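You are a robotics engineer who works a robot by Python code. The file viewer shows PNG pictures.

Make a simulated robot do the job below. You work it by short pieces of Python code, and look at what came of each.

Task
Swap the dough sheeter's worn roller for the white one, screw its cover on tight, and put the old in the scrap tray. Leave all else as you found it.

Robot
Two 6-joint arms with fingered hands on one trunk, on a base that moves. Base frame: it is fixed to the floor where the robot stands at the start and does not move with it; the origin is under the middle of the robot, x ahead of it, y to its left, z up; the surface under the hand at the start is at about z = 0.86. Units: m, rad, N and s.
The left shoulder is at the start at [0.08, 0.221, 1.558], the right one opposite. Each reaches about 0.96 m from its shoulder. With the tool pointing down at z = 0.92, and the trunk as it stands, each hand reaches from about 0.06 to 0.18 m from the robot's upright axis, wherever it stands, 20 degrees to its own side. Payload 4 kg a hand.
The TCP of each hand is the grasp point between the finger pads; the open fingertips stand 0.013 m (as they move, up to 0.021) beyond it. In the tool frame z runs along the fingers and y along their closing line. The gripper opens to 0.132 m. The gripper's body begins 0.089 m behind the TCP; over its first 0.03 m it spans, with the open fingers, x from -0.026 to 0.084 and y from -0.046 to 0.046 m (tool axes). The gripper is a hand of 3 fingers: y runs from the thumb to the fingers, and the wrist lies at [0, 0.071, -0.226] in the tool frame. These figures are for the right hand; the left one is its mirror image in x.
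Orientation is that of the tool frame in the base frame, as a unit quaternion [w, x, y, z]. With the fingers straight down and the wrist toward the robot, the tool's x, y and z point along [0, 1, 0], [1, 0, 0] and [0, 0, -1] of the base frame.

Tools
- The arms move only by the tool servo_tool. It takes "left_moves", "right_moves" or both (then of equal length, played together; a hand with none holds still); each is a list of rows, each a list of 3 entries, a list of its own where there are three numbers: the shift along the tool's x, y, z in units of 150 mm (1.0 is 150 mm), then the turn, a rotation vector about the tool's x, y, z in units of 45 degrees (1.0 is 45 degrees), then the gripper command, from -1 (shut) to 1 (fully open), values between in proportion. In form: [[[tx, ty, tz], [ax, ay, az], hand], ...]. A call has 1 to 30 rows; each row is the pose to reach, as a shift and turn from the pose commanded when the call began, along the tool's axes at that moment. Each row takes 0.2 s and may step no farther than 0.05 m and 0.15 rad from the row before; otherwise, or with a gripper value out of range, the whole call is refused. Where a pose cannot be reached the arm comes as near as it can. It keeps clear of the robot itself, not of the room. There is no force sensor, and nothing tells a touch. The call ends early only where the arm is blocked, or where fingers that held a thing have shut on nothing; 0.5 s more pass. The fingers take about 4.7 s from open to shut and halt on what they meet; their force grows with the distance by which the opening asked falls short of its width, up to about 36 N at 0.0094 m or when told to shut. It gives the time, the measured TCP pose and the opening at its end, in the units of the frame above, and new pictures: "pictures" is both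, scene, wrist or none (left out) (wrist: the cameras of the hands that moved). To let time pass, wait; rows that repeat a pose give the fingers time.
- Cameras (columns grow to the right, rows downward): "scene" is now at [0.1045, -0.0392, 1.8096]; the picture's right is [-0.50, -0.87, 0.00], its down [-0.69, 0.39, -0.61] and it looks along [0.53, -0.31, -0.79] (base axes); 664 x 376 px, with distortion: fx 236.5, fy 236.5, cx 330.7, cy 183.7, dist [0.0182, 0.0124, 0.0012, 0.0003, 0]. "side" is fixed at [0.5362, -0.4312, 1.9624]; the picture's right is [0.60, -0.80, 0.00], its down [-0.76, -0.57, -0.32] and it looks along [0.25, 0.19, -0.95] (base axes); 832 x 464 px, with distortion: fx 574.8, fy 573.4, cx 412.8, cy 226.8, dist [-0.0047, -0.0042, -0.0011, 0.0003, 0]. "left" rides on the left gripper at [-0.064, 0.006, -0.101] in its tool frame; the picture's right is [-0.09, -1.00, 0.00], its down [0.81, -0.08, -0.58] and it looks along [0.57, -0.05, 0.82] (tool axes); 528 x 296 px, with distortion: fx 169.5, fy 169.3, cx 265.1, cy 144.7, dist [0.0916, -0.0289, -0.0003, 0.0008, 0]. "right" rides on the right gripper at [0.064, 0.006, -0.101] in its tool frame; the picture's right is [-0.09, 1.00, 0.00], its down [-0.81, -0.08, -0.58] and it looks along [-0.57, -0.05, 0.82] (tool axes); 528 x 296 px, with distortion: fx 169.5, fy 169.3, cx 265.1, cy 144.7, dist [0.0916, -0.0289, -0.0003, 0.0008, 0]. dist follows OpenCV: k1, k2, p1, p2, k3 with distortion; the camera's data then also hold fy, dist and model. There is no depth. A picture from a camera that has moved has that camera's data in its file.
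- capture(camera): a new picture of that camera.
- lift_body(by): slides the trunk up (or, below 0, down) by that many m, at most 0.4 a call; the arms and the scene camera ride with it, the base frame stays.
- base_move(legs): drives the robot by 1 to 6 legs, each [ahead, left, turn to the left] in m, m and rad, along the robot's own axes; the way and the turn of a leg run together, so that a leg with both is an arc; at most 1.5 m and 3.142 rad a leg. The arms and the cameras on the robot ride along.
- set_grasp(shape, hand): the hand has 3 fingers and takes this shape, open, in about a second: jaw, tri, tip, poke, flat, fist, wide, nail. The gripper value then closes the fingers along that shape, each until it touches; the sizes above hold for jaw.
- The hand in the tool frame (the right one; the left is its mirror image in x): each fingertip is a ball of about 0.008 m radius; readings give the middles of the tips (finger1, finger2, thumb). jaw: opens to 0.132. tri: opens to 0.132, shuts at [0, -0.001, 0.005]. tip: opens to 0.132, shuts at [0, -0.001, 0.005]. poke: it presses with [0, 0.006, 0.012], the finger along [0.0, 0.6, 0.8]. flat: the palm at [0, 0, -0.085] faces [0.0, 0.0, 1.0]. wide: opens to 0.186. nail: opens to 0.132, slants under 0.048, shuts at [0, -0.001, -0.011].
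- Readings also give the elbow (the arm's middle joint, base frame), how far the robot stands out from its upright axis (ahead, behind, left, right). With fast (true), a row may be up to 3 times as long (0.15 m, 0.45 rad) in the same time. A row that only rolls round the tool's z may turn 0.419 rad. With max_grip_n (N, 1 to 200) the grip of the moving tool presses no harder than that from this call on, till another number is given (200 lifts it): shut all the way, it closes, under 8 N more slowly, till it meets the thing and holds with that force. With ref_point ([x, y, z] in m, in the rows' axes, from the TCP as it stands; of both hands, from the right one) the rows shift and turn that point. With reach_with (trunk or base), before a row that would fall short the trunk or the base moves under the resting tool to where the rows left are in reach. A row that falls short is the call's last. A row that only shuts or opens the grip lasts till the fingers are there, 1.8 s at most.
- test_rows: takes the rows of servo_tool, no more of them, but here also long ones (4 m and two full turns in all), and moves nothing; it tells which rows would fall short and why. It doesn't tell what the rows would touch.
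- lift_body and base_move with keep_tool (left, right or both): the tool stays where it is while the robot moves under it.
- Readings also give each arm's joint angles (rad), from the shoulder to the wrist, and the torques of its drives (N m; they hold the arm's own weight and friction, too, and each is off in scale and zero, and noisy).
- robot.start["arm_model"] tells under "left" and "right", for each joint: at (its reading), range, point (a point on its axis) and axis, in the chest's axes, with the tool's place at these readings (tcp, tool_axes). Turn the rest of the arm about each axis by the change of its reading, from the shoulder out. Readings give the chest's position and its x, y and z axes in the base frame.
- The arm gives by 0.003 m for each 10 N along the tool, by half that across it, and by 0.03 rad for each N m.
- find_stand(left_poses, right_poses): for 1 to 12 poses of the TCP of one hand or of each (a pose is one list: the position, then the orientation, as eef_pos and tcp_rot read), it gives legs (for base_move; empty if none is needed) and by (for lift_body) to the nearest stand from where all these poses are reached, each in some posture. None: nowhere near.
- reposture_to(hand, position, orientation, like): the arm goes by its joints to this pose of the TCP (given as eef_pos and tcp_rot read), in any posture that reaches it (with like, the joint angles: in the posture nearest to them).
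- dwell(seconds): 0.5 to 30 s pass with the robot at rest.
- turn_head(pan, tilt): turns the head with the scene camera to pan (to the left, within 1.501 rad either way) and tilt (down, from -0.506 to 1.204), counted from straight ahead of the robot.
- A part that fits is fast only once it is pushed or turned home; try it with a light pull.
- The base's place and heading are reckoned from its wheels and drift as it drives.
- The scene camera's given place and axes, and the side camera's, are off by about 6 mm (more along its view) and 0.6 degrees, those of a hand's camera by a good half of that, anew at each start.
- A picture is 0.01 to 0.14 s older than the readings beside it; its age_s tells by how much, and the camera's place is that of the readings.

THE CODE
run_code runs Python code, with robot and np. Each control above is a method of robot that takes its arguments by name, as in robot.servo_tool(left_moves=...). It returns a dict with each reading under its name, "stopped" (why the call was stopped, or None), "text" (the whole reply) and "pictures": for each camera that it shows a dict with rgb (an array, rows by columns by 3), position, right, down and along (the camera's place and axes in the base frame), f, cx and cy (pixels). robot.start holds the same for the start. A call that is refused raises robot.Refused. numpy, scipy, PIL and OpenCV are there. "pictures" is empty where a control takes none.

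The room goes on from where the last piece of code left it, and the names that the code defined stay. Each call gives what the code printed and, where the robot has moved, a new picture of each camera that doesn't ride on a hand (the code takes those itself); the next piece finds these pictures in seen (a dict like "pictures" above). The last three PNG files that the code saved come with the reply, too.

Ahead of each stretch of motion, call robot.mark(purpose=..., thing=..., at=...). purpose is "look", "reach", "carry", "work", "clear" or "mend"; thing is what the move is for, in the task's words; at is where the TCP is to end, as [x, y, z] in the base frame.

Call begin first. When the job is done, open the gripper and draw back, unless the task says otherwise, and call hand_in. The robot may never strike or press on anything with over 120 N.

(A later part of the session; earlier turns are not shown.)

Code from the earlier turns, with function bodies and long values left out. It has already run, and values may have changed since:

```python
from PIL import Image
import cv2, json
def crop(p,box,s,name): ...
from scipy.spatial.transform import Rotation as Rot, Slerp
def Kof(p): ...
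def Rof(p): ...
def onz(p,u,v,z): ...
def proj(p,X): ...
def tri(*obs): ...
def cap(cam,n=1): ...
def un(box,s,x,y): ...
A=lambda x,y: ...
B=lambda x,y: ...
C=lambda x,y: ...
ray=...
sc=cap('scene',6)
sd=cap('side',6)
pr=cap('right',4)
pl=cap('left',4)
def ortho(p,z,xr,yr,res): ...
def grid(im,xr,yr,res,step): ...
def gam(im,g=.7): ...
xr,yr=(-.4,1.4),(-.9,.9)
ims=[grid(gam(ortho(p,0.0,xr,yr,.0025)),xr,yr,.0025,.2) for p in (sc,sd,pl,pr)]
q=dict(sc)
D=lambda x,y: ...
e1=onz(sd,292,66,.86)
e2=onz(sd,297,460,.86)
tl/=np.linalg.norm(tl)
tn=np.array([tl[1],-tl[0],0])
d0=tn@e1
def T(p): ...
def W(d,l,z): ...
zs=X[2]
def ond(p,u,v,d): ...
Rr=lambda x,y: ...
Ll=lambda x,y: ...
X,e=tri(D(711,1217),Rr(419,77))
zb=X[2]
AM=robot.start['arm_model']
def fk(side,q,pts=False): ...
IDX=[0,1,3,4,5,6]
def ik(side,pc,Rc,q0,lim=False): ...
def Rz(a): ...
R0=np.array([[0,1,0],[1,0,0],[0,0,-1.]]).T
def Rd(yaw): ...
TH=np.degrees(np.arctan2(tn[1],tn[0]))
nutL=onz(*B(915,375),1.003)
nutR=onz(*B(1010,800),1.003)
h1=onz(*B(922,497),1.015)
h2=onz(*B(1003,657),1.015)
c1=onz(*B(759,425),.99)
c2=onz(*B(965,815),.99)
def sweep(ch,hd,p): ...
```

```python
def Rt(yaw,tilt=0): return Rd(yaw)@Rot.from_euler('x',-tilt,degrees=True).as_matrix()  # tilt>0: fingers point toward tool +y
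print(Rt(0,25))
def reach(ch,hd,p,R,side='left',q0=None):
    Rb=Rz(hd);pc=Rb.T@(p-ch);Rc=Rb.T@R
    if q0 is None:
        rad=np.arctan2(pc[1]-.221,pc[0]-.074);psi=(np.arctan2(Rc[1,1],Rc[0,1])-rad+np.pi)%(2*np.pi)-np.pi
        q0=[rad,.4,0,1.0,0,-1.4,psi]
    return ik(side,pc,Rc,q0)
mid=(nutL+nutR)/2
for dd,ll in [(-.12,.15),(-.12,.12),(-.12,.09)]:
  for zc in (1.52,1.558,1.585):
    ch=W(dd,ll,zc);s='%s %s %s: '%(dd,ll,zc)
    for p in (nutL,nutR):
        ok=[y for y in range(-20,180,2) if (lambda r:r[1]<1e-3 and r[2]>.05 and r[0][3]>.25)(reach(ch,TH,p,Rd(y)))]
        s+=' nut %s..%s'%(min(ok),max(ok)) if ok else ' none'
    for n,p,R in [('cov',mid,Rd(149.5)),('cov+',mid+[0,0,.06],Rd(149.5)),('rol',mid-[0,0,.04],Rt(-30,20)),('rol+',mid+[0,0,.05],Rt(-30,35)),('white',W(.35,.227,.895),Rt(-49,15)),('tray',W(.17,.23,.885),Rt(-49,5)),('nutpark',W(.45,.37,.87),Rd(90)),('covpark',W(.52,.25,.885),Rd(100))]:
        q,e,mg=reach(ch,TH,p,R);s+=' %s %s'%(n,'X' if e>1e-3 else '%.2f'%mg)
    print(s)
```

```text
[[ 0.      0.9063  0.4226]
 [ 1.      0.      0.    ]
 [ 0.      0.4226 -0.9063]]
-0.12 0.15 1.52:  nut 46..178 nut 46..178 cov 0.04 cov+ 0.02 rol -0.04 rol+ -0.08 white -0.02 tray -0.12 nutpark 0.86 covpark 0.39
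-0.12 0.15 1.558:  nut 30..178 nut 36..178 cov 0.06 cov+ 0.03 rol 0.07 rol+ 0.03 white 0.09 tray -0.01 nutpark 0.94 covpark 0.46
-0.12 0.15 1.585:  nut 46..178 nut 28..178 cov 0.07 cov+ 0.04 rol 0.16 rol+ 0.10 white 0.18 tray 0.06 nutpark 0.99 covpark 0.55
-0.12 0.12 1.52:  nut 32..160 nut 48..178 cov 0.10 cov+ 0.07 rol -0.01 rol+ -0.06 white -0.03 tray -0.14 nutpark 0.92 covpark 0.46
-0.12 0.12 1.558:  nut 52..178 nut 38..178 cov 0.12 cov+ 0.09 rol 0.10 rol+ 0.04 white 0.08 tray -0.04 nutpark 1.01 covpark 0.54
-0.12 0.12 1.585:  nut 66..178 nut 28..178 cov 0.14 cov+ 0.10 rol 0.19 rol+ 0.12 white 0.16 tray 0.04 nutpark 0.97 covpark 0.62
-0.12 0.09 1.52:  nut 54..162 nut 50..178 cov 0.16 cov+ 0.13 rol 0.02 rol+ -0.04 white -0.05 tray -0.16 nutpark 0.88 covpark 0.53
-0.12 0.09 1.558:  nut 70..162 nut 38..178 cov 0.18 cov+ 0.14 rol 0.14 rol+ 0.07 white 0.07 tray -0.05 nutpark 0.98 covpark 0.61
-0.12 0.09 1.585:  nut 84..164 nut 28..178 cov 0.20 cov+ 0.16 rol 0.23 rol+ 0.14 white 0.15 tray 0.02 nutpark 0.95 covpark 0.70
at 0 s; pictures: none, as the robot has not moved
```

```python
from scipy.ndimage import gaussian_filter1d
def q2R(q): return Rot.from_quat([q[1],q[2],q[3],q[0]]).as_matrix()
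def R2q(R): q=Rot.from_matrix(R).as_quat(); return [q[3],q[0],q[1],q[2]]
last=robot.start
def meas(side='left',r=None):
    r=r or last; return np.array(r[side+'_eef_pos']),q2R(r[side+'_tcp_rot'])
CMD={s:[meas(s)[0],meas(s)[1],.132] for s in('left','right')}
def gv(w): return float(np.clip(2*w/.132-1,-1,1))
def path(side,wps,v=.04,w=.14,n=None,blend=.25,ease=True):
    P_=[CMD[side][0]]+[np.array(a[0],float) for a in wps];Rs=[CMD[side][1]]+[a[1] for a in wps];G=[CMD[side][2]]
    for a in wps: G.append(a[2] if len(a)>2 and a[2] is not None else G[-1])
    L=[max(np.linalg.norm(P_[i+1]-P_[i])/v,Rot.from_matrix(Rs[i+1]@Rs[i].T).magnitude()/w,1e-3) for i in range(len(wps))]
    S=np.r_[0,np.cumsum(L)];ss=np.linspace(0,S[-1],401)
    Pp=np.array([np.interp(ss,S,np.array(P_)[:,k]) for k in range(3)]).T
    Q=Slerp(S,Rot.from_matrix(Rs))(np.clip(ss,0,S[-1])).as_quat()
    for i in range(1,len(Q)):
        if Q[i]@Q[i-1]<0: Q[i]*=-1
    Z=np.c_[Pp,Q]
    if len(wps)>1 and blend:
        sg=max(blend*min(L)/S[-1]*400,.5)
        Ze=np.vstack([2*Z[0]-Z[:0:-1],Z,2*Z[-1]-Z[-2::-1]]);Z=gaussian_filter1d(Ze,sg,axis=0)[400:801]
    if n is None: n=int(np.ceil(S[-1]+(1.0 if ease and S[-1]>1.5 else 0)-1e-6))
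    n=max(n,1);wt=np.ones(n)
    if ease and n>=3: wt[0]=wt[-1]=.5
    u=np.cumsum(wt)/wt.sum()*S[-1];out=[]
    for s in u:
        z=np.array([np.interp(s,ss,Z[:,k]) for k in range(7)])
        out.append((z[:3],Rot.from_quat(z[3:]).as_matrix(),float(np.interp(s,S,G))))
    out[-1]=(P_[-1],Rs[-1],G[-1]);return out
def torows(side,poses):
    p0,Rr0=CMD[side][:2]
    return [[list(map(float,Rr0.T@(p-p0)/.15)),list(map(float,Rot.from_matrix(Rr0.T@R).as_rotvec()/(np.pi/4))),gv(g)] for p,R,g in poses]
def yawof(R): return np.degrees(np.arctan2(R[1,0],R[0,0]))-90
def rep(side='left'):
    p,R=meas(side)
    print(side,'t',last['clock'],'stop',last['stopped'],'p',p,'yaw %.1f'%(yawof(R)%360),'err mm',np.round((p-CMD[side][0])*1e3,1),'deg',np.round(np.degrees(Rot.from_matrix(R@CMD[side][1].T).as_rotvec()),2),'w',last[side+'_grip_width'],'\n   q',last[side+'_joint angles'],'tq',last[side+'_joint torques'],'chest',last['chest position'])
LOG=[]
def play(poses,side='left',show=True,**kw):
    global last
    last=robot.servo_tool(**{side+'_moves':torows(side,poses)},**kw)
    if last['stopped']: print(last['text'])
    CMD[side]=list(poses[-1]);LOG.append((side,list(CMD[side]),last))
    if show: rep(side)
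    return last
def test(poses,side='left'):
    r=robot.test_rows(**{side+'_moves':torows(side,poses)});print(r['text'][:900]);return r
pL=path('left',[((.47,.28,1.17),Rd(105),.062)],n=17)
pL=path('left',[((.545,.245,1.0),Rd(55),.09),((.47,.28,1.17),Rd(105),.062)],n=16)
pR=path('right',[((.54,-.245,.945),Rd(-35)),((.45,-.26,1.02),Rd(-75))],n=16)
r=robot.test_rows(left_moves=torows('left',pL),right_moves=torows('right',pR));print(r['text'])
```

```text
left hand would fall short: row 1, 2, 3, 4, 5, 6, 7, 8, 9, 10, 11, 12, 13, 14, 15, 16 (row 1: joint 5 at its end (1 is at the shoulder); short by 0.005 m and 0.052 rad; no clear posture reaches the last pose from here; it does with the base 0.0 m ahead and 0.1 to the left; it does with the tool turned by [0.07, -0.244, 0.0] rad about the base axes; with reach_with the robot looks for a place from which the rows are in reach)
right hand would fall short: row 1, 2, 3, 4, 5, 6, 7, 8, 9, 10, 11, 12, 13, 14, 15, 16 (row 1: joint 5 at its end (1 is at the shoulder); short by 0.004 m and 0.035 rad; no clear posture reaches the last pose from here; it does with the base -0.071 m ahead and -0.071 to the left; it does with the tool turned by [0.07, -0.244, 0.0] rad about the base axes; with reach_with the robot looks for a place from which the rows are in reach)
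left fingertips at the last pose, as now bent (base frame): [[0.461, 0.354, 1.167], [0.437, 0.348, 1.168], [0.488, 0.207, 1.169]]
right fingertips at the last pose, as now bent (base frame): [[0.479, -0.328, 1.016], [0.456, -0.334, 1.016], [0.429, -0.187, 1.017]]
at 0 s; pictures: scene, side
```

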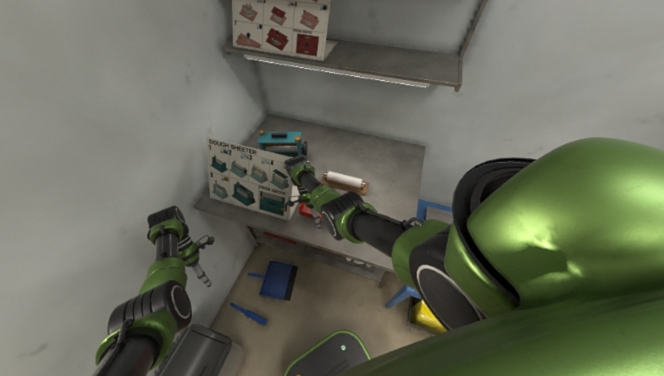

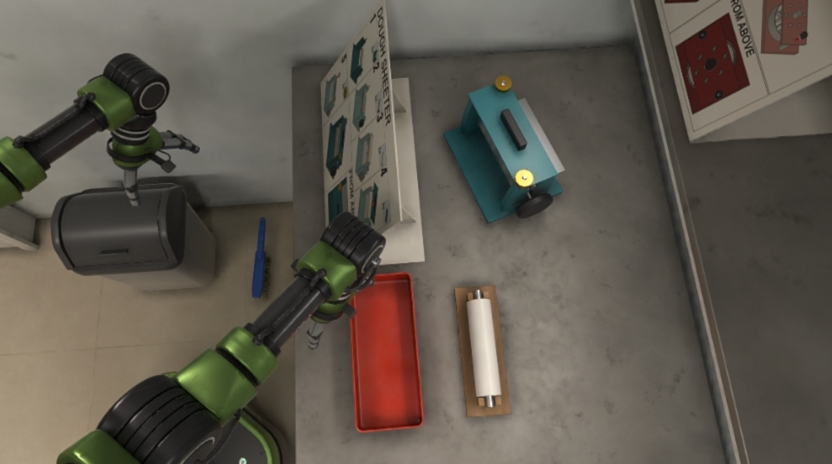

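```python
def chest(r=None):
    r=r or last; M=np.array(r['chest axes']).T;u,s,vt=np.linalg.svd(M); return np.array(r['chest position']),u@vt
def wfk(side,q,pts=False):
    c,Rc=chest();o=fk(side,q,True)
    return (c+Rc@o[0],Rc@o[1])+((o[2]@Rc.T+c,o[3]@Rc.T) if pts else ())
def wik(side,p,R,q0=None):
    c,Rc=chest(); return ik(side,Rc.T@(p-c),Rc.T@R,last[side+'_joint angles'] if q0 is None else q0)
def jpath(side,qs,g=None,n=None,v=.04,w=.135,end=None):
    q0=np.array(last[side+'_joint angles']);Q=np.array([q0]+list(qs),float)
    L=np.abs(np.diff(Q,axis=0)).max(1);S=np.r_[0,np.cumsum(L)];ss=np.linspace(0,S[-1],201)
    Z=np.array([np.interp(ss,S,Q[:,k]) for k in range(7)]).T
    if len(qs)>1:
        Ze=np.vstack([2*Z[0]-Z[:0:-1],Z,2*Z[-1]-Z[-2::-1]]);Z=gaussian_filter1d(Ze,.25*min(L)/S[-1]*200,axis=0)[200:401]
    F=[wfk(side,q) for q in Z]
    dp=CMD[side][0]-F[0][0];dr=Rot.from_matrix(CMD[side][1]@F[0][1].T).as_rotvec()
    F=[(p+dp*(1-i/200),Rot.from_rotvec(dr*(1-i/200)).as_matrix()@R) for i,(p,R) in enumerate(F)]
    cl=np.r_[0,np.cumsum([max(np.linalg.norm(F[i+1][0]-F[i][0])/v,Rot.from_matrix(F[i+1][1]@F[i][1].T).magnitude()/w) for i in range(200)])]
    n=n or int(np.ceil(cl[-1]+1));wt=np.ones(n);wt[0]=wt[-1]=.5;u=np.cumsum(wt)/wt.sum()
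    g0=CMD[side][2];g=g0 if g is None else g
    return [F[int(round(np.interp(a*cl[-1],cl,np.arange(201))))]+(g0+(g-g0)*a,) for a in u]
def chk(poses,side='left',every=1):
    q=np.array(last[side+'_joint angles'])
    for i,(p,R,g) in enumerate(poses):
        q,e,mg=wik(side,p,R,q);_,_,J,AX=wfk(side,q,True)
        if i%every==0 or i==len(poses)-1 or mg<.04 or e>1e-3: print(i,'tcp',np.round(T(p),3),'wr',np.round(T(J[5]),3),'el',np.round(T(J[3]),3),'q',np.round(q[IDX],2),'mg %.2f'%mg,'UNREACH' if e>1e-3 else '')
print(wfk('left',last['left_joint angles']),meas())
RL=Rot.from_euler('y',-12,degrees=True).as_matrix()@Rd(105)
qL,e,mg=wik('left',np.array([.5,.29,1.17]),RL,[0,.4,0,1.4,0,-1.6,1.8]);print(qL,e,mg,wfk('left',qL,True)[2])
RR=Rot.from_euler('y',-10,degrees=True).as_matrix()@Rd(-80)
qR,e,mg=wik('right',np.array([.52,-.24,1.0]),RR,[0,.4,0,1.2,0,-1.6,1.3]);print(qR,e,mg,wfk('right',qR,True)[2])
pL=jpath('left',[qL],.062,n=16);pR=jpath('right',[qR],n=16)
chk(pL,'left',3);chk(pR,'right',3)
r=robot.test_rows(left_moves=torows('left',pL),right_moves=torows('right',pR));print(r['text'])
```

```text
(array([0.5991, 0.22  , 0.9454]), array([[ 0.    ,  1.    ,  0.0051],
       [ 1.    , -0.    ,  0.    ],
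       [ 0.    ,  0.0051, -1.    ]])) (array([0.6007, 0.2218, 0.9415]), array([[-0.    ,  1.    ,  0.0014],
       [ 1.    , -0.    ,  0.0014],
       [ 0.0014,  0.0014, -1.    ]]))
[ 0.3721  0.155   0.      2.1223  0.8657 -1.9903  1.8744] 1.1827658688215195e-06 0.016792401451202643 [[0.081  0.2201 1.6619]
 [0.081  0.2201 1.5583]
 [0.0971 0.2264 1.4472]
 [0.1699 0.2547 1.1937]
 [0.2704 0.2939 1.2359]
 [0.4352 0.3583 1.3869]
 [0.4577 0.3148 1.3368]]
[ 0.2107  0.1096  0.      1.6722  0.7047 -1.8435  1.2991] 3.0937954268343566e-09 0.16358563356413325 [[ 0.081  -0.2216  1.6619]
 [ 0.081  -0.2216  1.5583]
 [ 0.093  -0.2242  1.4465]
 [ 0.158  -0.2381  1.1898]
 [ 0.2704 -0.2621  1.1756]
 [ 0.4929 -0.3097  1.2243]
 [ 0.4945 -0.2653  1.1701]]
0 tcp [-0.235  0.604  0.945] wr [-0.194  0.653  1.173] el [-0.404  0.408  1.291] q [ 0.01  0.68  0.65  0.02 -2.    0.05] mg 0.01 
1 tcp [-0.236  0.617  0.952] wr [-0.205  0.659  1.183] el [-0.414  0.405  1.283] q [ 0.03  0.65  0.74  0.07 -2.    0.16] mg 0.01 
2 tcp [-0.239  0.629  0.961] wr [-0.218  0.663  1.194] el [-0.425  0.4    1.274] q [ 0.06  0.61  0.83  0.12 -2.    0.27] mg 0.01 
3 tcp [-0.243  0.638  0.971] wr [-0.23   0.667  1.205] el [-0.434  0.396  1.266] q [ 0.08  0.58  0.92  0.17 -2.    0.37] mg 0.00 
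4 tcp [-0.248  0.646  0.982] wr [-0.244  0.669  1.218] el [-0.444  0.391  1.258] q [ 0.1   0.55  1.01  0.22 -2.    0.48] mg 0.00 
5 tcp [-0.255  0.652  0.995] wr [-0.259  0.669  1.23 ] el [-0.454  0.386  1.251] q [ 0.12  0.52  1.1   0.27 -2.    0.6 ] mg 0.00 
6 tcp [-0.263  0.656  1.009] wr [-0.276  0.668  1.245] el [-0.465  0.38   1.243] q [ 0.14  0.48  1.2   0.33 -2.    0.72] mg 0.00 
7 tcp [-0.272  0.658  1.024] wr [-0.294  0.665  1.259] el [-0.475  0.373  1.236] q [ 0.17  0.45  1.3   0.39 -2.    0.84] mg 0.00 
8 tcp [-0.282  0.657  1.04 ] wr [-0.312  0.66   1.274] el [-0.484  0.366  1.23 ] q [ 0.19  0.41  1.4   0.44 -2.    0.96] mg 0.01 
9 tcp [-0.292  0.653  1.056] wr [-0.33   0.653  1.289] el [-0.494  0.358  1.224] q [ 0.22  0.38  1.5   0.5  -2.    1.08] mg 0.01 
10 tcp [-0.303  0.646  1.074] wr [-0.35   0.644  1.306] el [-0.504  0.349  1.217] q [ 0.24  0.34  1.6   0.56 -2.    1.22] mg 0.01 
11 tcp [-0.314  0.636  1.093] wr [-0.37   0.632  1.322] el [-0.513  0.339  1.212] q [ 0.27  0.3   1.71  0.62 -2.    1.35] mg 0.01 
12 tcp [-0.325  0.622  1.113] wr [-0.391  0.617  1.34 ] el [-0.522  0.328  1.206] q [ 0.3   0.26  1.82  0.69 -2.    1.49] mg 0.01 
13 tcp [-0.336  0.603  1.135] wr [-0.413  0.598  1.358] el [-0.532  0.316  1.201] q [ 0.33  0.22  1.94  0.76 -1.99  1.64] mg 0.01 
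14 tcp [-0.347  0.581  1.157] wr [-0.435  0.577  1.377] el [-0.54   0.303  1.196] q [ 0.36  0.18  2.06  0.83 -1.99  1.79] mg 0.02 
15 tcp [-0.353  0.567  1.17 ] wr [-0.447  0.563  1.387] el [-0.545  0.296  1.194] q [ 0.37  0.15  2.12  0.87 -1.99  1.87] mg 0.02 
0 tcp [0.099 0.303 0.942] wr [0.144 0.351 1.168] el [-0.07   0.111  1.29 ] q [ 0.01  0.68  0.64  0.02 -2.    0.04] mg 0.01 
1 tcp [0.103 0.302 0.94 ] wr [0.145 0.341 1.169] el [-0.075  0.101  1.28 ] q [ 0.02  0.64  0.72  0.07 -1.99  0.12] mg 0.02 
2 tcp [0.106 0.299 0.939] wr [0.146 0.33  1.17 ] el [-0.08  0.09  1.27] q [ 0.03  0.6   0.79  0.11 -1.98  0.21] mg 0.02 
3 tcp [0.109 0.297 0.939] wr [0.146 0.318 1.171] el [-0.086  0.08   1.261] q [ 0.05  0.56  0.86  0.16 -1.97  0.29] mg 0.03 
6 tcp [0.111 0.284 0.943] wr [0.141 0.283 1.178] el [-0.105  0.049  1.237] q [ 0.09  0.45  1.06  0.29 -1.94  0.54] mg 0.06 
9 tcp [0.103 0.267 0.956] wr [0.13  0.244 1.189] el [-0.128  0.018  1.216] q [ 0.13  0.33  1.27  0.43 -1.91  0.8 ] mg 0.10 
12 tcp [0.083 0.247 0.976] wr [0.112 0.201 1.206] el [-0.157 -0.014  1.2  ] q [ 0.17  0.21  1.49  0.58 -1.87  1.07] mg 0.13 
15 tcp [0.058 0.231 1.   ] wr [0.092 0.164 1.224] el [-0.184 -0.039  1.19 ] q [ 0.21  0.11  1.67  0.7  -1.84  1.3 ] mg 0.16 
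every row is in reach
left fingertips at the last pose, as now bent (base frame): [[0.492, 0.364, 1.166], [0.469, 0.358, 1.161], [0.518, 0.217, 1.173]]
right fingertips at the last pose, as now bent (base frame): [[0.543, -0.31, 1.0], [0.52, -0.314, 0.996], [0.506, -0.165, 0.995]]
at 0 s; pictures: scene, side
```

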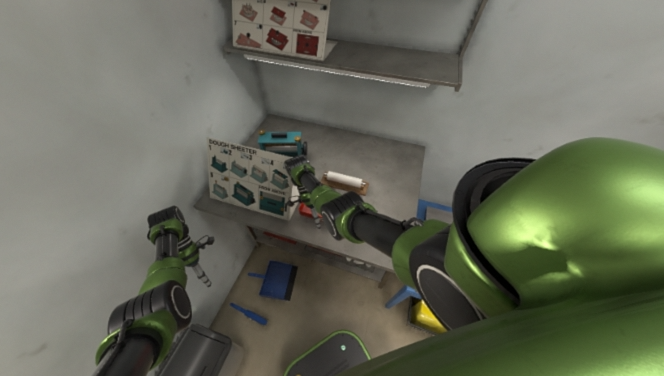

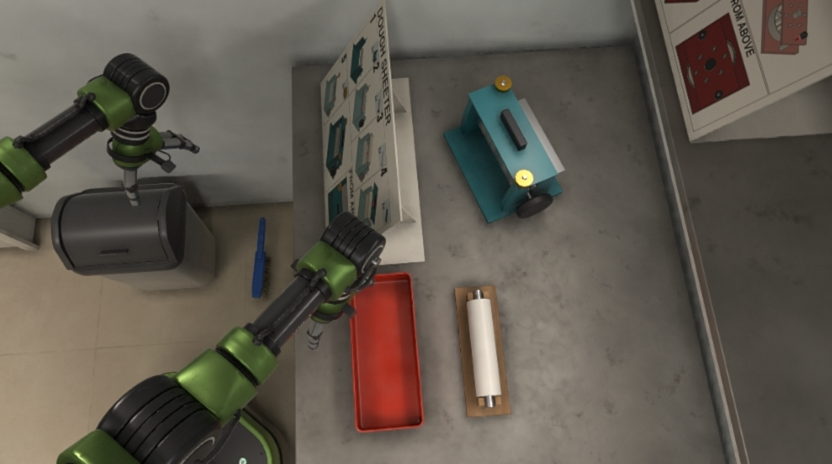

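```python
robot.mark(purpose='reach',thing='cover nut of the dough sheeter',at=[.879,-.353,1.17])
last=robot.servo_tool(left_moves=torows('left',pL),right_moves=torows('right',pR))
CMD['left']=list(pL[-1]);CMD['right']=list(pR[-1]);rep('left');rep('right');print(last['stands out'])
def base(legs):
    global last
    b0=np.array(last['robot x, y, heading']);last=robot.base_move(legs=legs);b1=np.array(last['robot x, y, heading'])
    Rr_=Rz(np.degrees(b1[2]-b0[2]))
    for s in CMD:
        CMD[s][0]=Rr_@(CMD[s][0]-np.r_[b0[:2],0])+np.r_[b1[:2],0];CMD[s][1]=Rr_@CMD[s][1]
    print('base',b1,np.degrees(b1[2]),T(np.r_[b1[:2],0]),last['stopped'])
sd0=cap('side',6);sc0=cap('scene',4);pl0=cap('left',3);pr0=cap('right',3)
if not last['stopped'] and np.linalg.norm(meas()[0]-CMD['left'][0])<.01:
    base([[.28,0,np.radians(TH)]]);rep('left');rep('right')
```

```text
left t 4.6 stop None p [0.4983 0.2889 1.1714] yaw 105.5 err mm [-1.7 -1.1  1.4] deg [-0.18  0.05  0.12] w 0.0618 
   q [0.374, 0.15, 0.0, 2.14, 0.873, -1.995, 1.885] tq [-0.03, 7.2, 0.2, 8.21, 0.47, 0.14, 0.01] chest [0.0039, 0.0013, 1.5593]
right t 4.6 stop None p [ 0.5177 -0.2389  1.0016] yaw 280.2 err mm [-2.3  1.1  1.6] deg [-0.05 -0.03  0.02] w 0.1322 
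   q [0.215, 0.099, 0.0, 1.691, 0.707, -1.85, 1.3] tq [0.68, 9.59, -0.54, 7.12, 0.5, -0.01, -0.02] chest [0.0039, 0.0013, 1.5593]
[0.585, 0.29, 0.417, 0.367]
base [ 0.2388 -0.1118 -0.853 ] -48.87329992465922 [-0.2247  0.105   0.    ] None
left t 7.8 stop None p [ 0.7867 -0.2989  1.1709] yaw 56.6 err mm [-0.7  1.1  0.9] deg [-0.09  0.    0.09] w 0.0618 
   q [0.374, 0.15, 0.0, 2.14, 0.871, -1.995, 1.885] tq [0.2, 6.83, 0.34, 7.8, 0.52, 0.14, 0.03] chest [0.2435, -0.1153, 1.5579]
right t 7.8 stop None p [ 0.4025 -0.6602  1.0006] yaw 231.3 err mm [1.2 3.5 0.6] deg [ 0.05 -0.14  0.09] w 0.1322 
   q [0.213, 0.101, 0.0, 1.688, 0.707, -1.848, 1.3] tq [0.42, 9.44, -0.47, 7.17, 0.52, -0.02, 0.0] chest [0.2435, -0.1153, 1.5579]
at 8 s; pictures: scene, side
```

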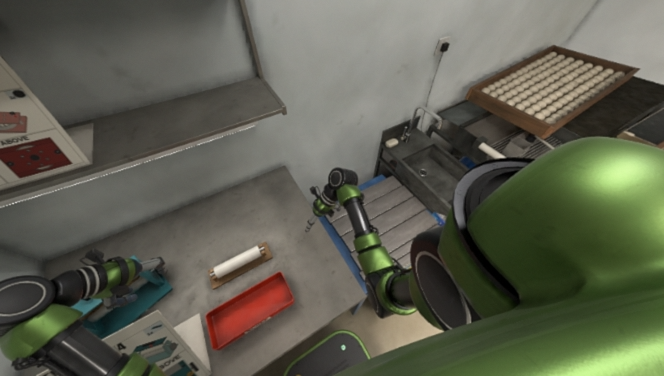

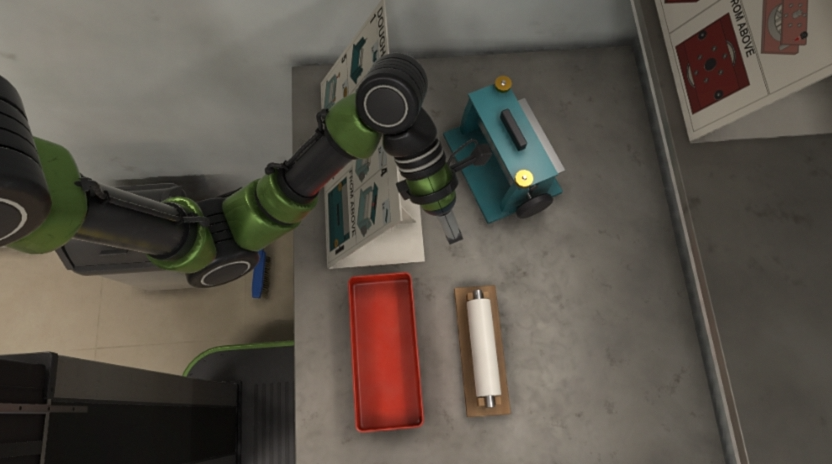

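```python
robot.mark(purpose='look',thing='dough sheeter',at=list(map(float,meas()[0])))
last=robot.turn_head(pan=.45,tilt=1.0)
sc1=cap('scene',6);sd1=cap('side',6);pl1=cap('left',6);pr1=cap('right',6)
print(T(onz(sd1,250,343,.26)),T(onz(sd1,190,378,.26)))
crop(sc1,(0,0,664,376),2.4,'a.png');crop(pl1,(0,0,528,296),3,'b.png');crop(pr1,(0,0,528,296),3,'c.png')
```

```text
[-0.2479  0.3595  0.26  ] [-0.419   0.2723  0.26  ]
at 9 s; pictures: scene, side, a.png, b.png, c.png
```

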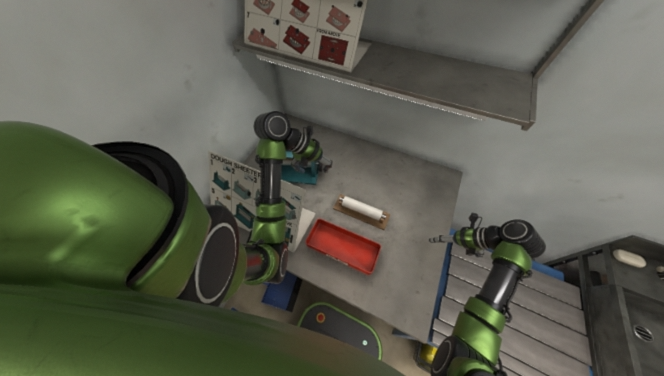

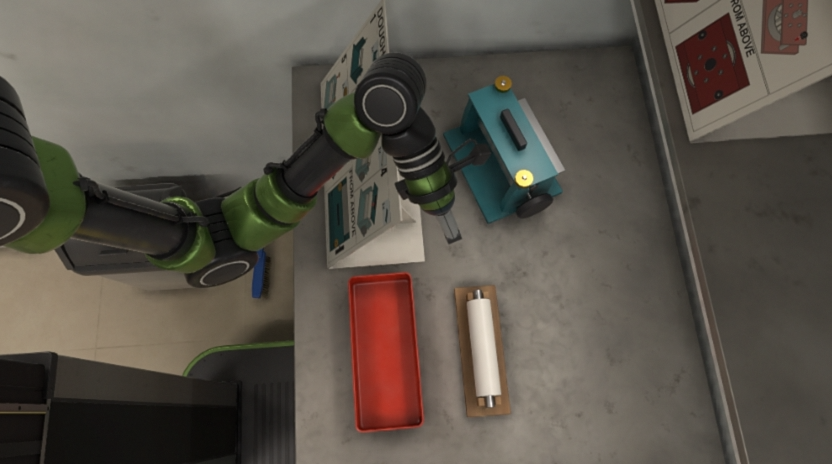

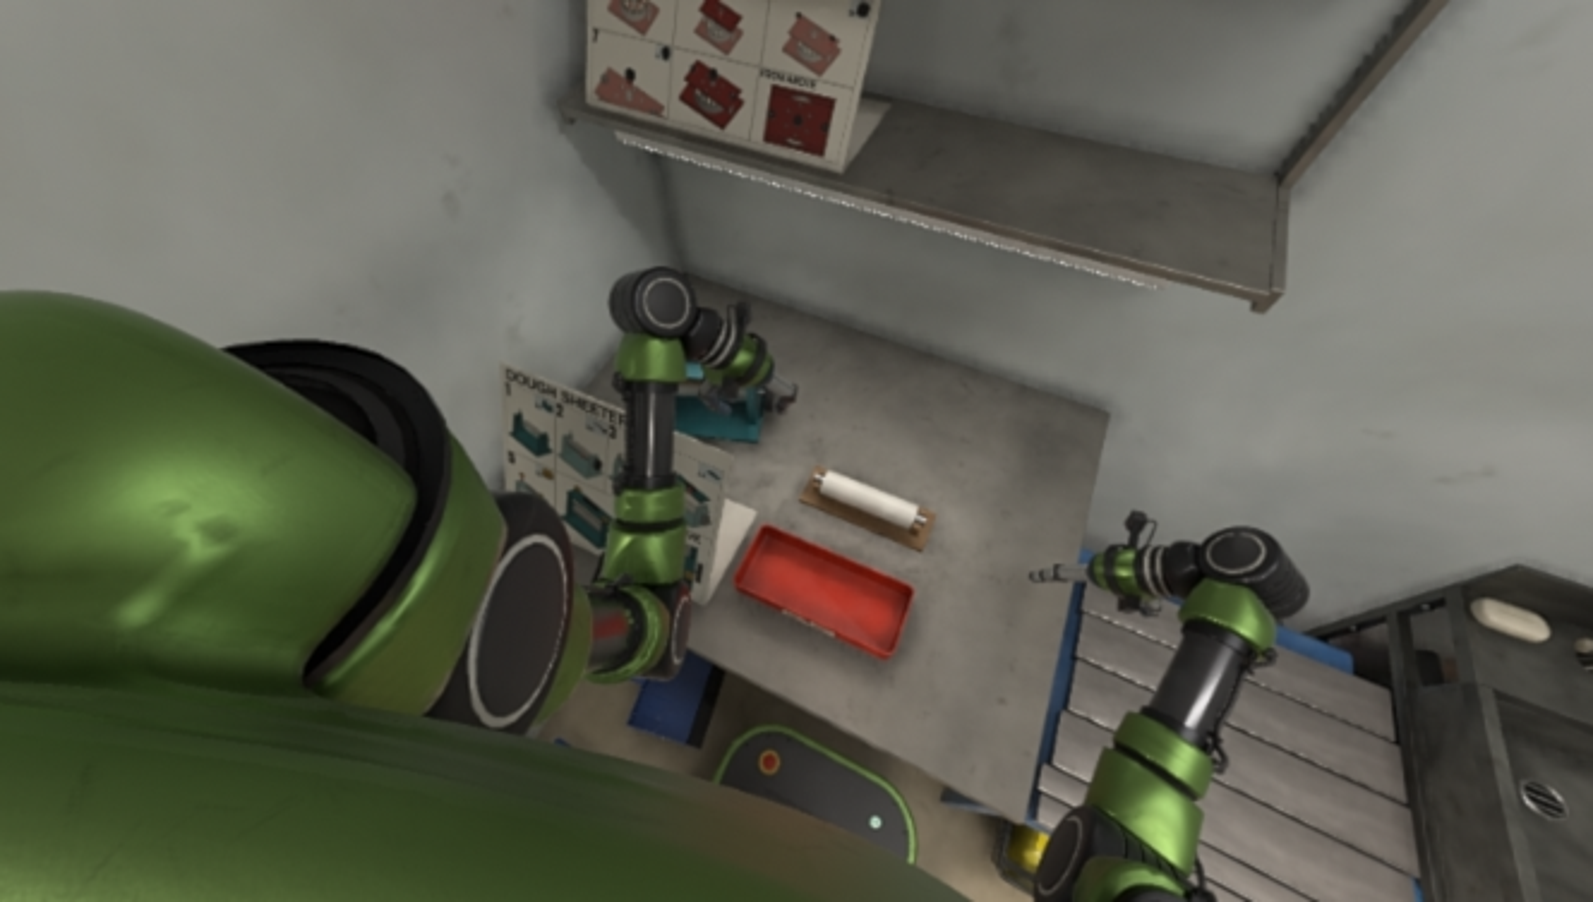

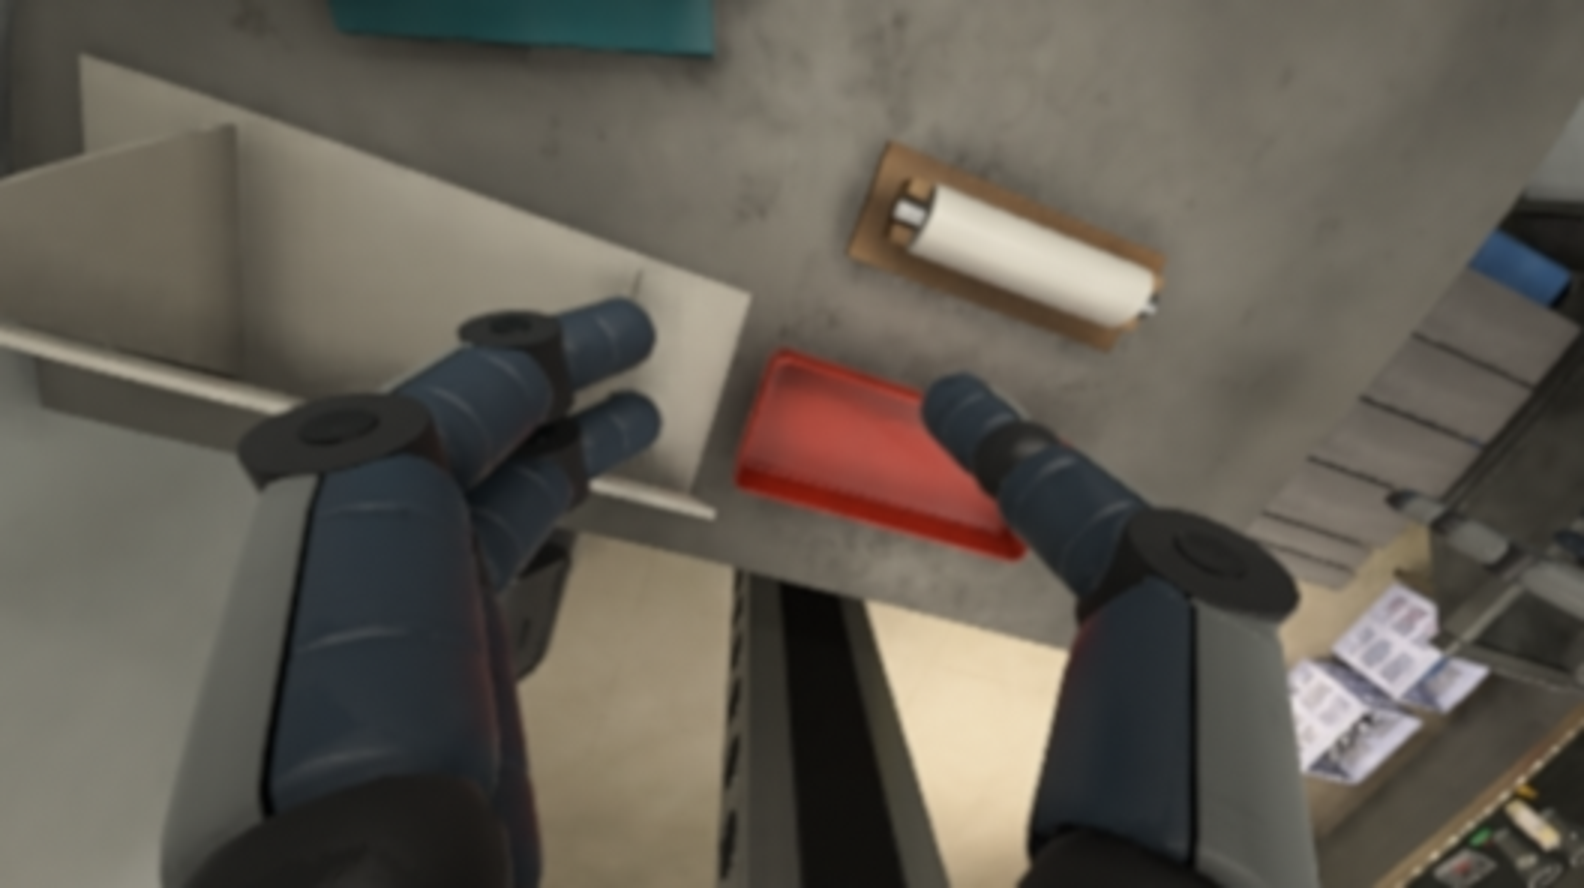

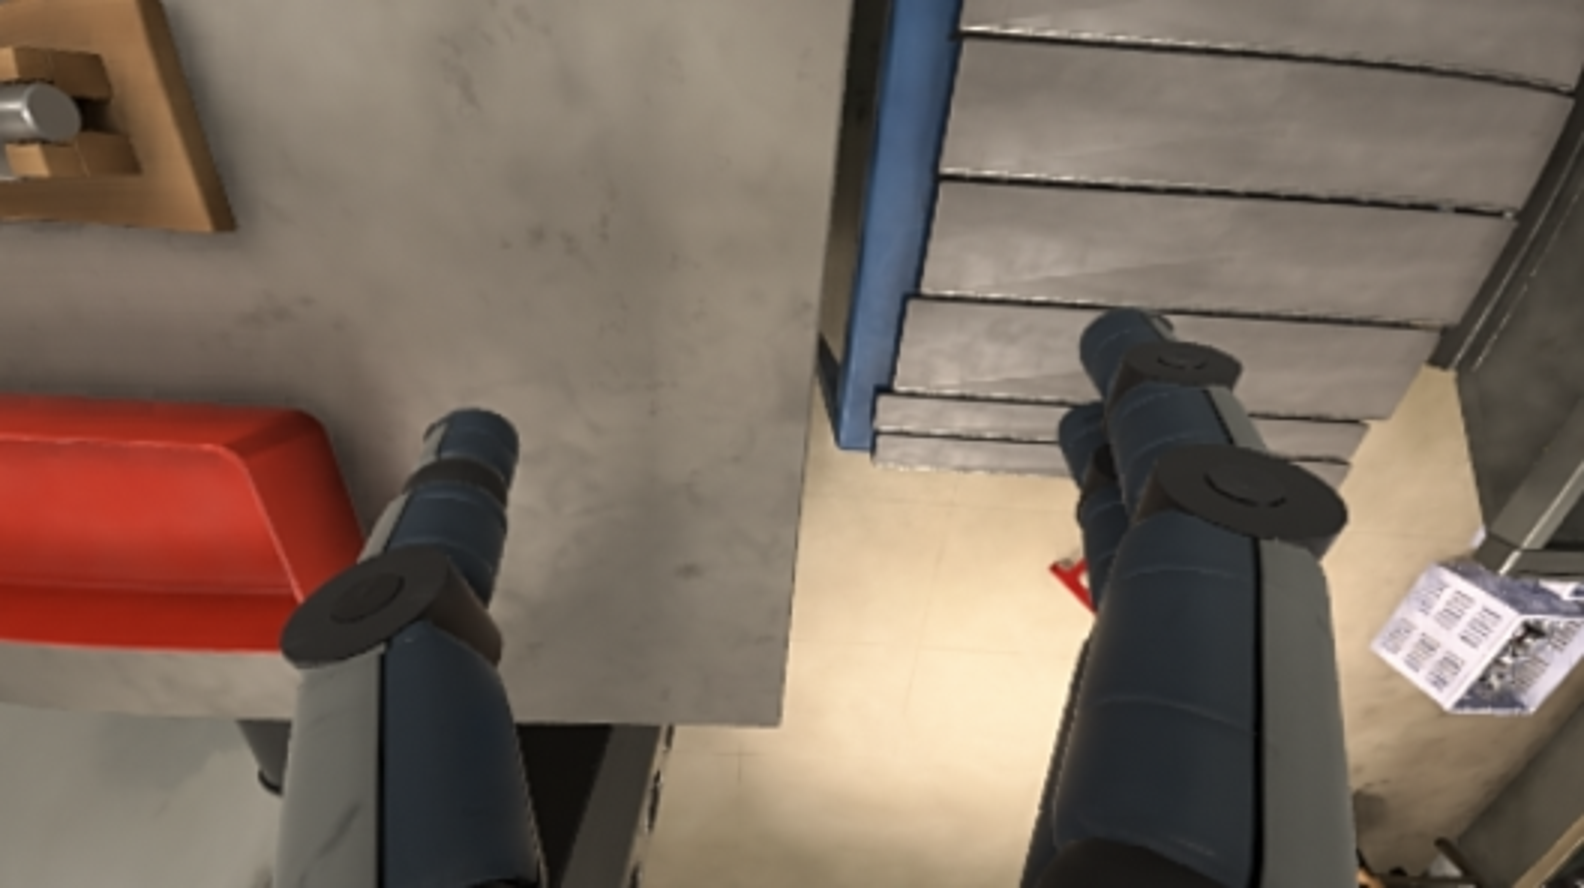

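```python
E=lambda x,y:(sc1,)+un((0,0),2.4,x,y)
print('pan',T(onz(*E(700,747),0)),'stool',T(onz(*E(943,797),0)),'table FR',T(onz(*E(1026,824),.86)),'tray',onz(*E(888,658),.909),'board',onz(*E(922,549),.872))
robot.mark(purpose='reach',thing='cover nut of the dough sheeter',at=[.875,-.354,1.17])
base([[.10,.028,0]]);rep('left');rep('right')
sc2=cap('scene',6);sd2=cap('side',6);pl2=cap('left',6);pr2=cap('right',6)
crop(pl2,(0,0,528,296),3,'b.png');crop(pr2,(0,0,528,296),3,'c.png')
```

```text
pan [-0.1068  0.4394  0.    ] stool [ 0.0731 -0.2059  0.    ] table FR [-0.0005 -0.1518  0.86  ] tray [ 0.4491 -0.3679  0.909 ] board [ 0.5898 -0.516   0.872 ]
base [ 0.3194 -0.1595 -0.858 ] -49.15977882222463 [-0.1356  0.1338  0.    ] stopped in leg 1: the robot was blocked (the scanner: something stands in the base's way); the commanded pose is now the measured one
left t 14.2 stop stopped in leg 1: the robot was blocked (the scanner: something stands in the base's way); the commanded pose is now the measured one p [ 0.8642 -0.3481  1.1713] yaw 56.5 err mm [-2.8  2.5  1.3] deg [-0.1  -0.01  0.35] w 0.0618 
   q [0.374, 0.15, 0.0, 2.14, 0.873, -1.995, 1.885] tq [-0.39, 7.16, 0.3, 7.6, 0.44, 0.21, -0.02] chest [0.3218, -0.1643, 1.5582]
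right t 14.2 stop stopped in leg 1: the robot was blocked (the scanner: something stands in the base's way); the commanded pose is now the measured one p [ 0.4786 -0.7107  1.0023] yaw 231.2 err mm [-0.5  1.6  2.3] deg [ 0.05 -0.16  0.23] w 0.1322 
   q [0.213, 0.101, 0.0, 1.688, 0.707, -1.848, 1.3] tq [0.05, 10.27, -0.33, 6.79, 0.48, 0.02, -0.06] chest [0.3218, -0.1643, 1.5582]
at 14 s; pictures: scene, side, b.png, c.png
```

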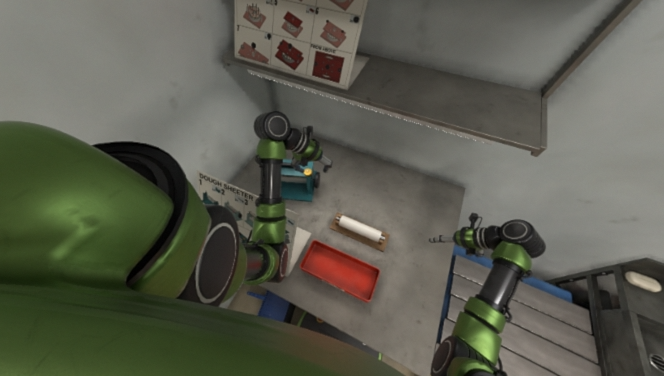

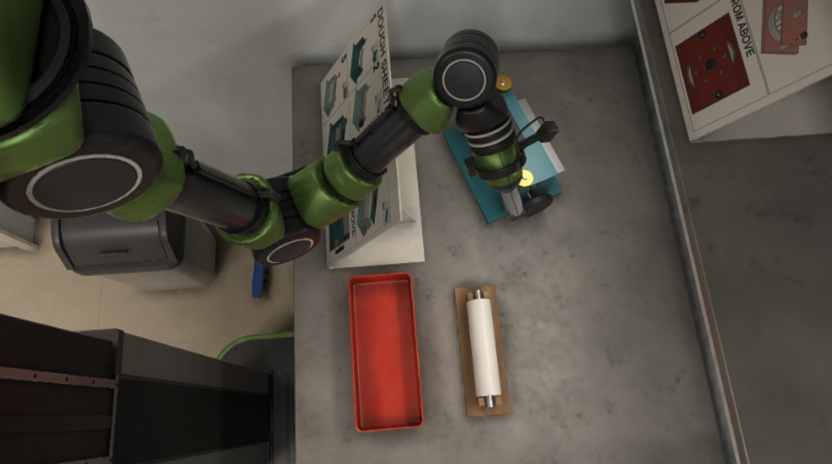

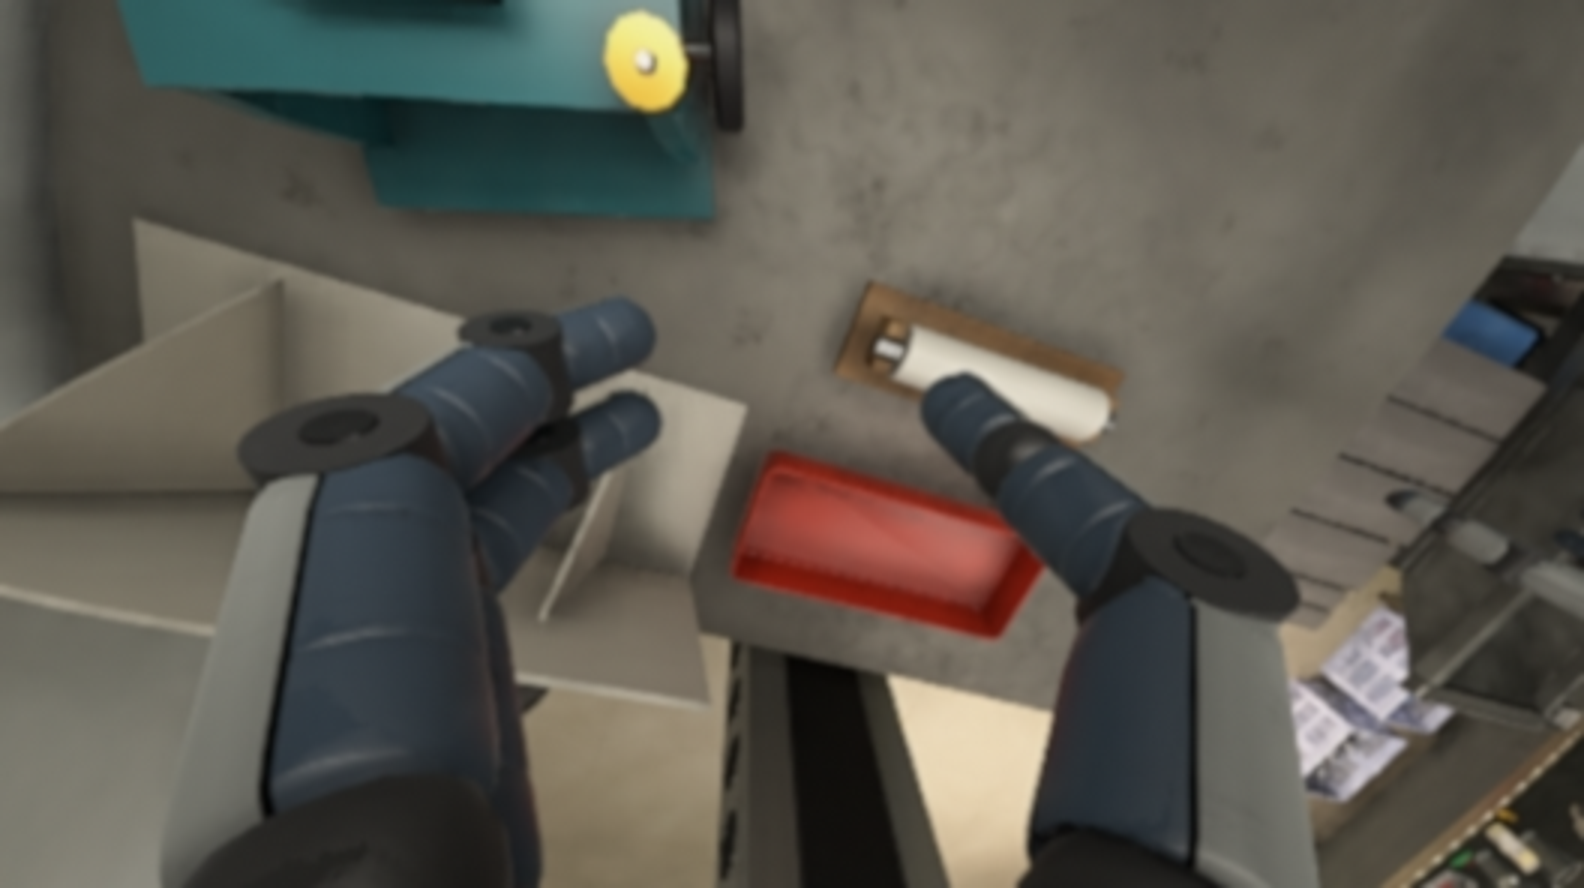

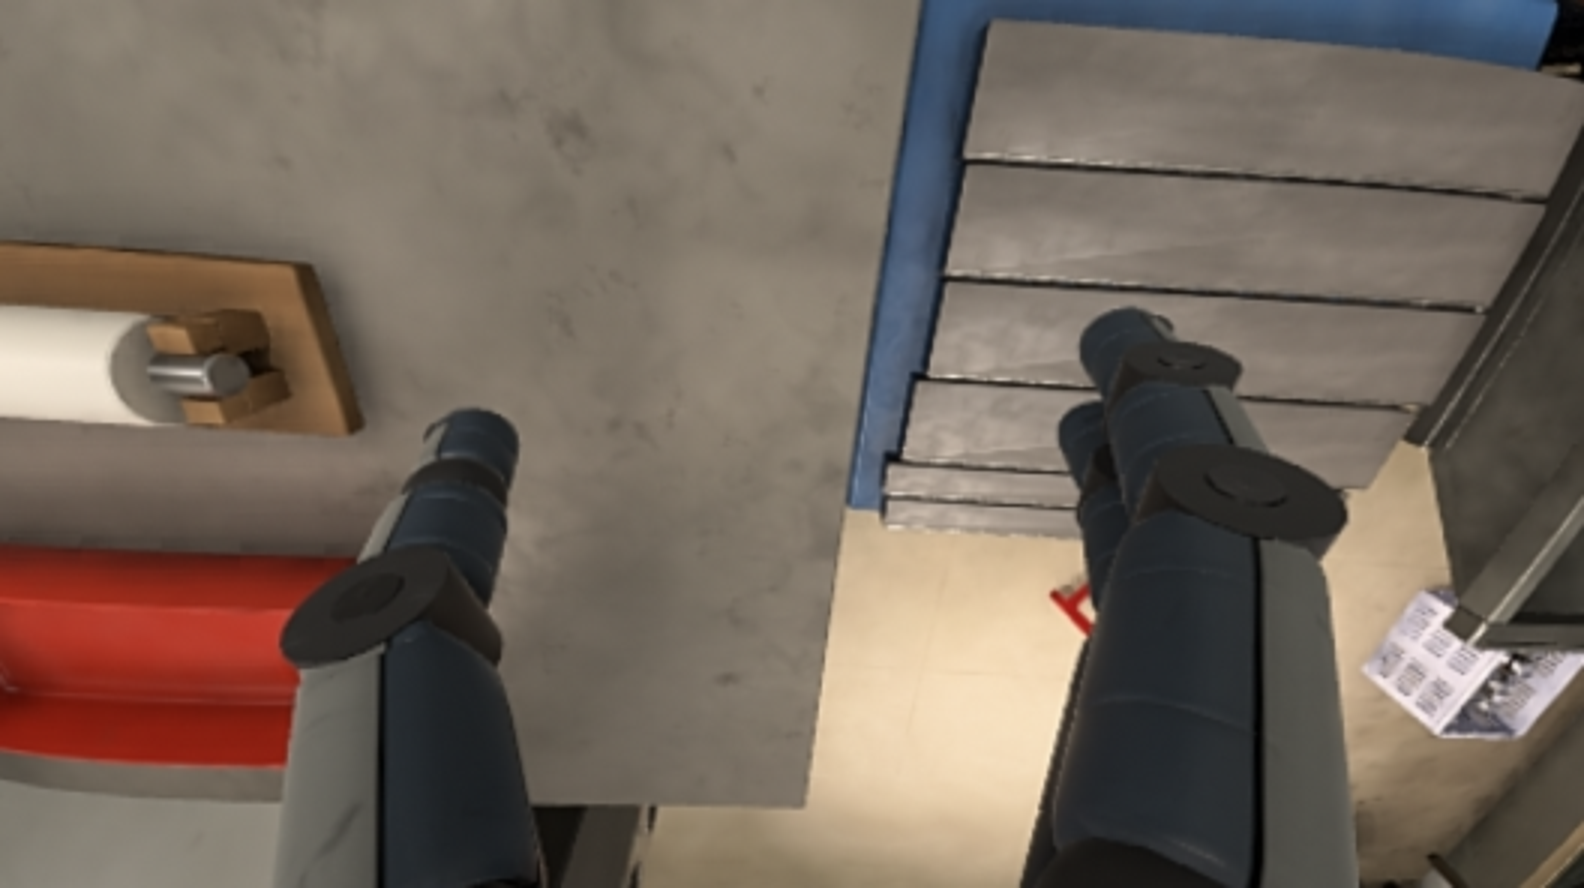

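```python
for s in CMD: CMD[s][0],CMD[s][1]=meas(s)
H=lambda p,x,y:(p,)+un((0,0),3,x,y)
print(tri(H(pl2,646,62),B(1010,799)),onz(*H(pl2,646,62),1.005))
print('cov FL',tri(H(pl2,146,85),B(759,425)))
print('base FR',tri(H(pl2,714,216),H(pl1,714,54)),tri(H(pl2,714,216),B(850,1003)))
print('cardbase',tri(H(pl2,747,407),H(pl1,751,295)),tri(H(pl2,747,407),(sd,425,261)))
print('cardbaseL',tri(H(pl2,134,216),H(pl1,80,53)),tri(H(pl2,134,216),(sd,409,78)))
print('board FR',tri(H(pr2,347,436),H(pr1,215,232),H(pl1,1112,351)))
print('roller end',tri(H(pr2,228,375),H(pr1,55,113)),tri(H(pr2,228,375),H(pr1,55,113),H(pl1,1153,308)))
print('table FR',tri(H(pr2,805,806),H(pr1,779,725),H(pr,183,692)))
print(last['left_fingertips'])
q=dict(sc0);q['rgb']=gam(sc0['rgb']);crop(q,(245,115,325,175),14,'a.png')
q=dict(sd0);q['rgb']=gam(sd0['rgb']);crop(q,(435,65,575,235),7,'b.png')
q=dict(sc1);q['rgb']=gam(sc0['rgb']);crop(q,(200,130,310,225),12,'c.png')
```

```text
(array([ 0.9631, -0.3501,  1.0579]), [0.0029, 0.0029]) [ 0.9769 -0.3507  1.005 ]
cov FL (array([ 1.071 , -0.1594,  0.9926]), [0.0024, 0.0024])
base FR (array([ 0.916 , -0.3343,  0.8673]), [0.0003, 0.0003]) (array([ 0.9153, -0.3334,  0.8986]), [0.0029, 0.0029])
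cardbase (array([ 0.7775, -0.2781,  0.872 ]), [0.0003, 0.0003]) (array([ 0.7811, -0.2778,  0.8824]), [0.0022, 0.0022])
cardbaseL (array([1.0962, 0.0055, 0.8573]), [0.0005, 0.0005]) (array([1.0984, 0.0054, 0.8599]), [0.0028, 0.0028])
board FR (array([ 0.5855, -0.5131,  0.8753]), [0.0016, 0.002, 0.0035])
roller end (array([ 0.6197, -0.5325,  0.9031]), [0.0006, 0.0006]) (array([ 0.6205, -0.5337,  0.9035]), [0.0013, 0.0016, 0.0026])
table FR (array([ 0.1952, -0.4444,  0.8615]), [0.0004, 0.0025, 0.003])
[[-0.0119, 0.0394, 0.0051], [0.0121, 0.0394, 0.0054], [-0.0005, -0.0407, 0.004]]
at 14 s; pictures: a.png, b.png, c.png
```

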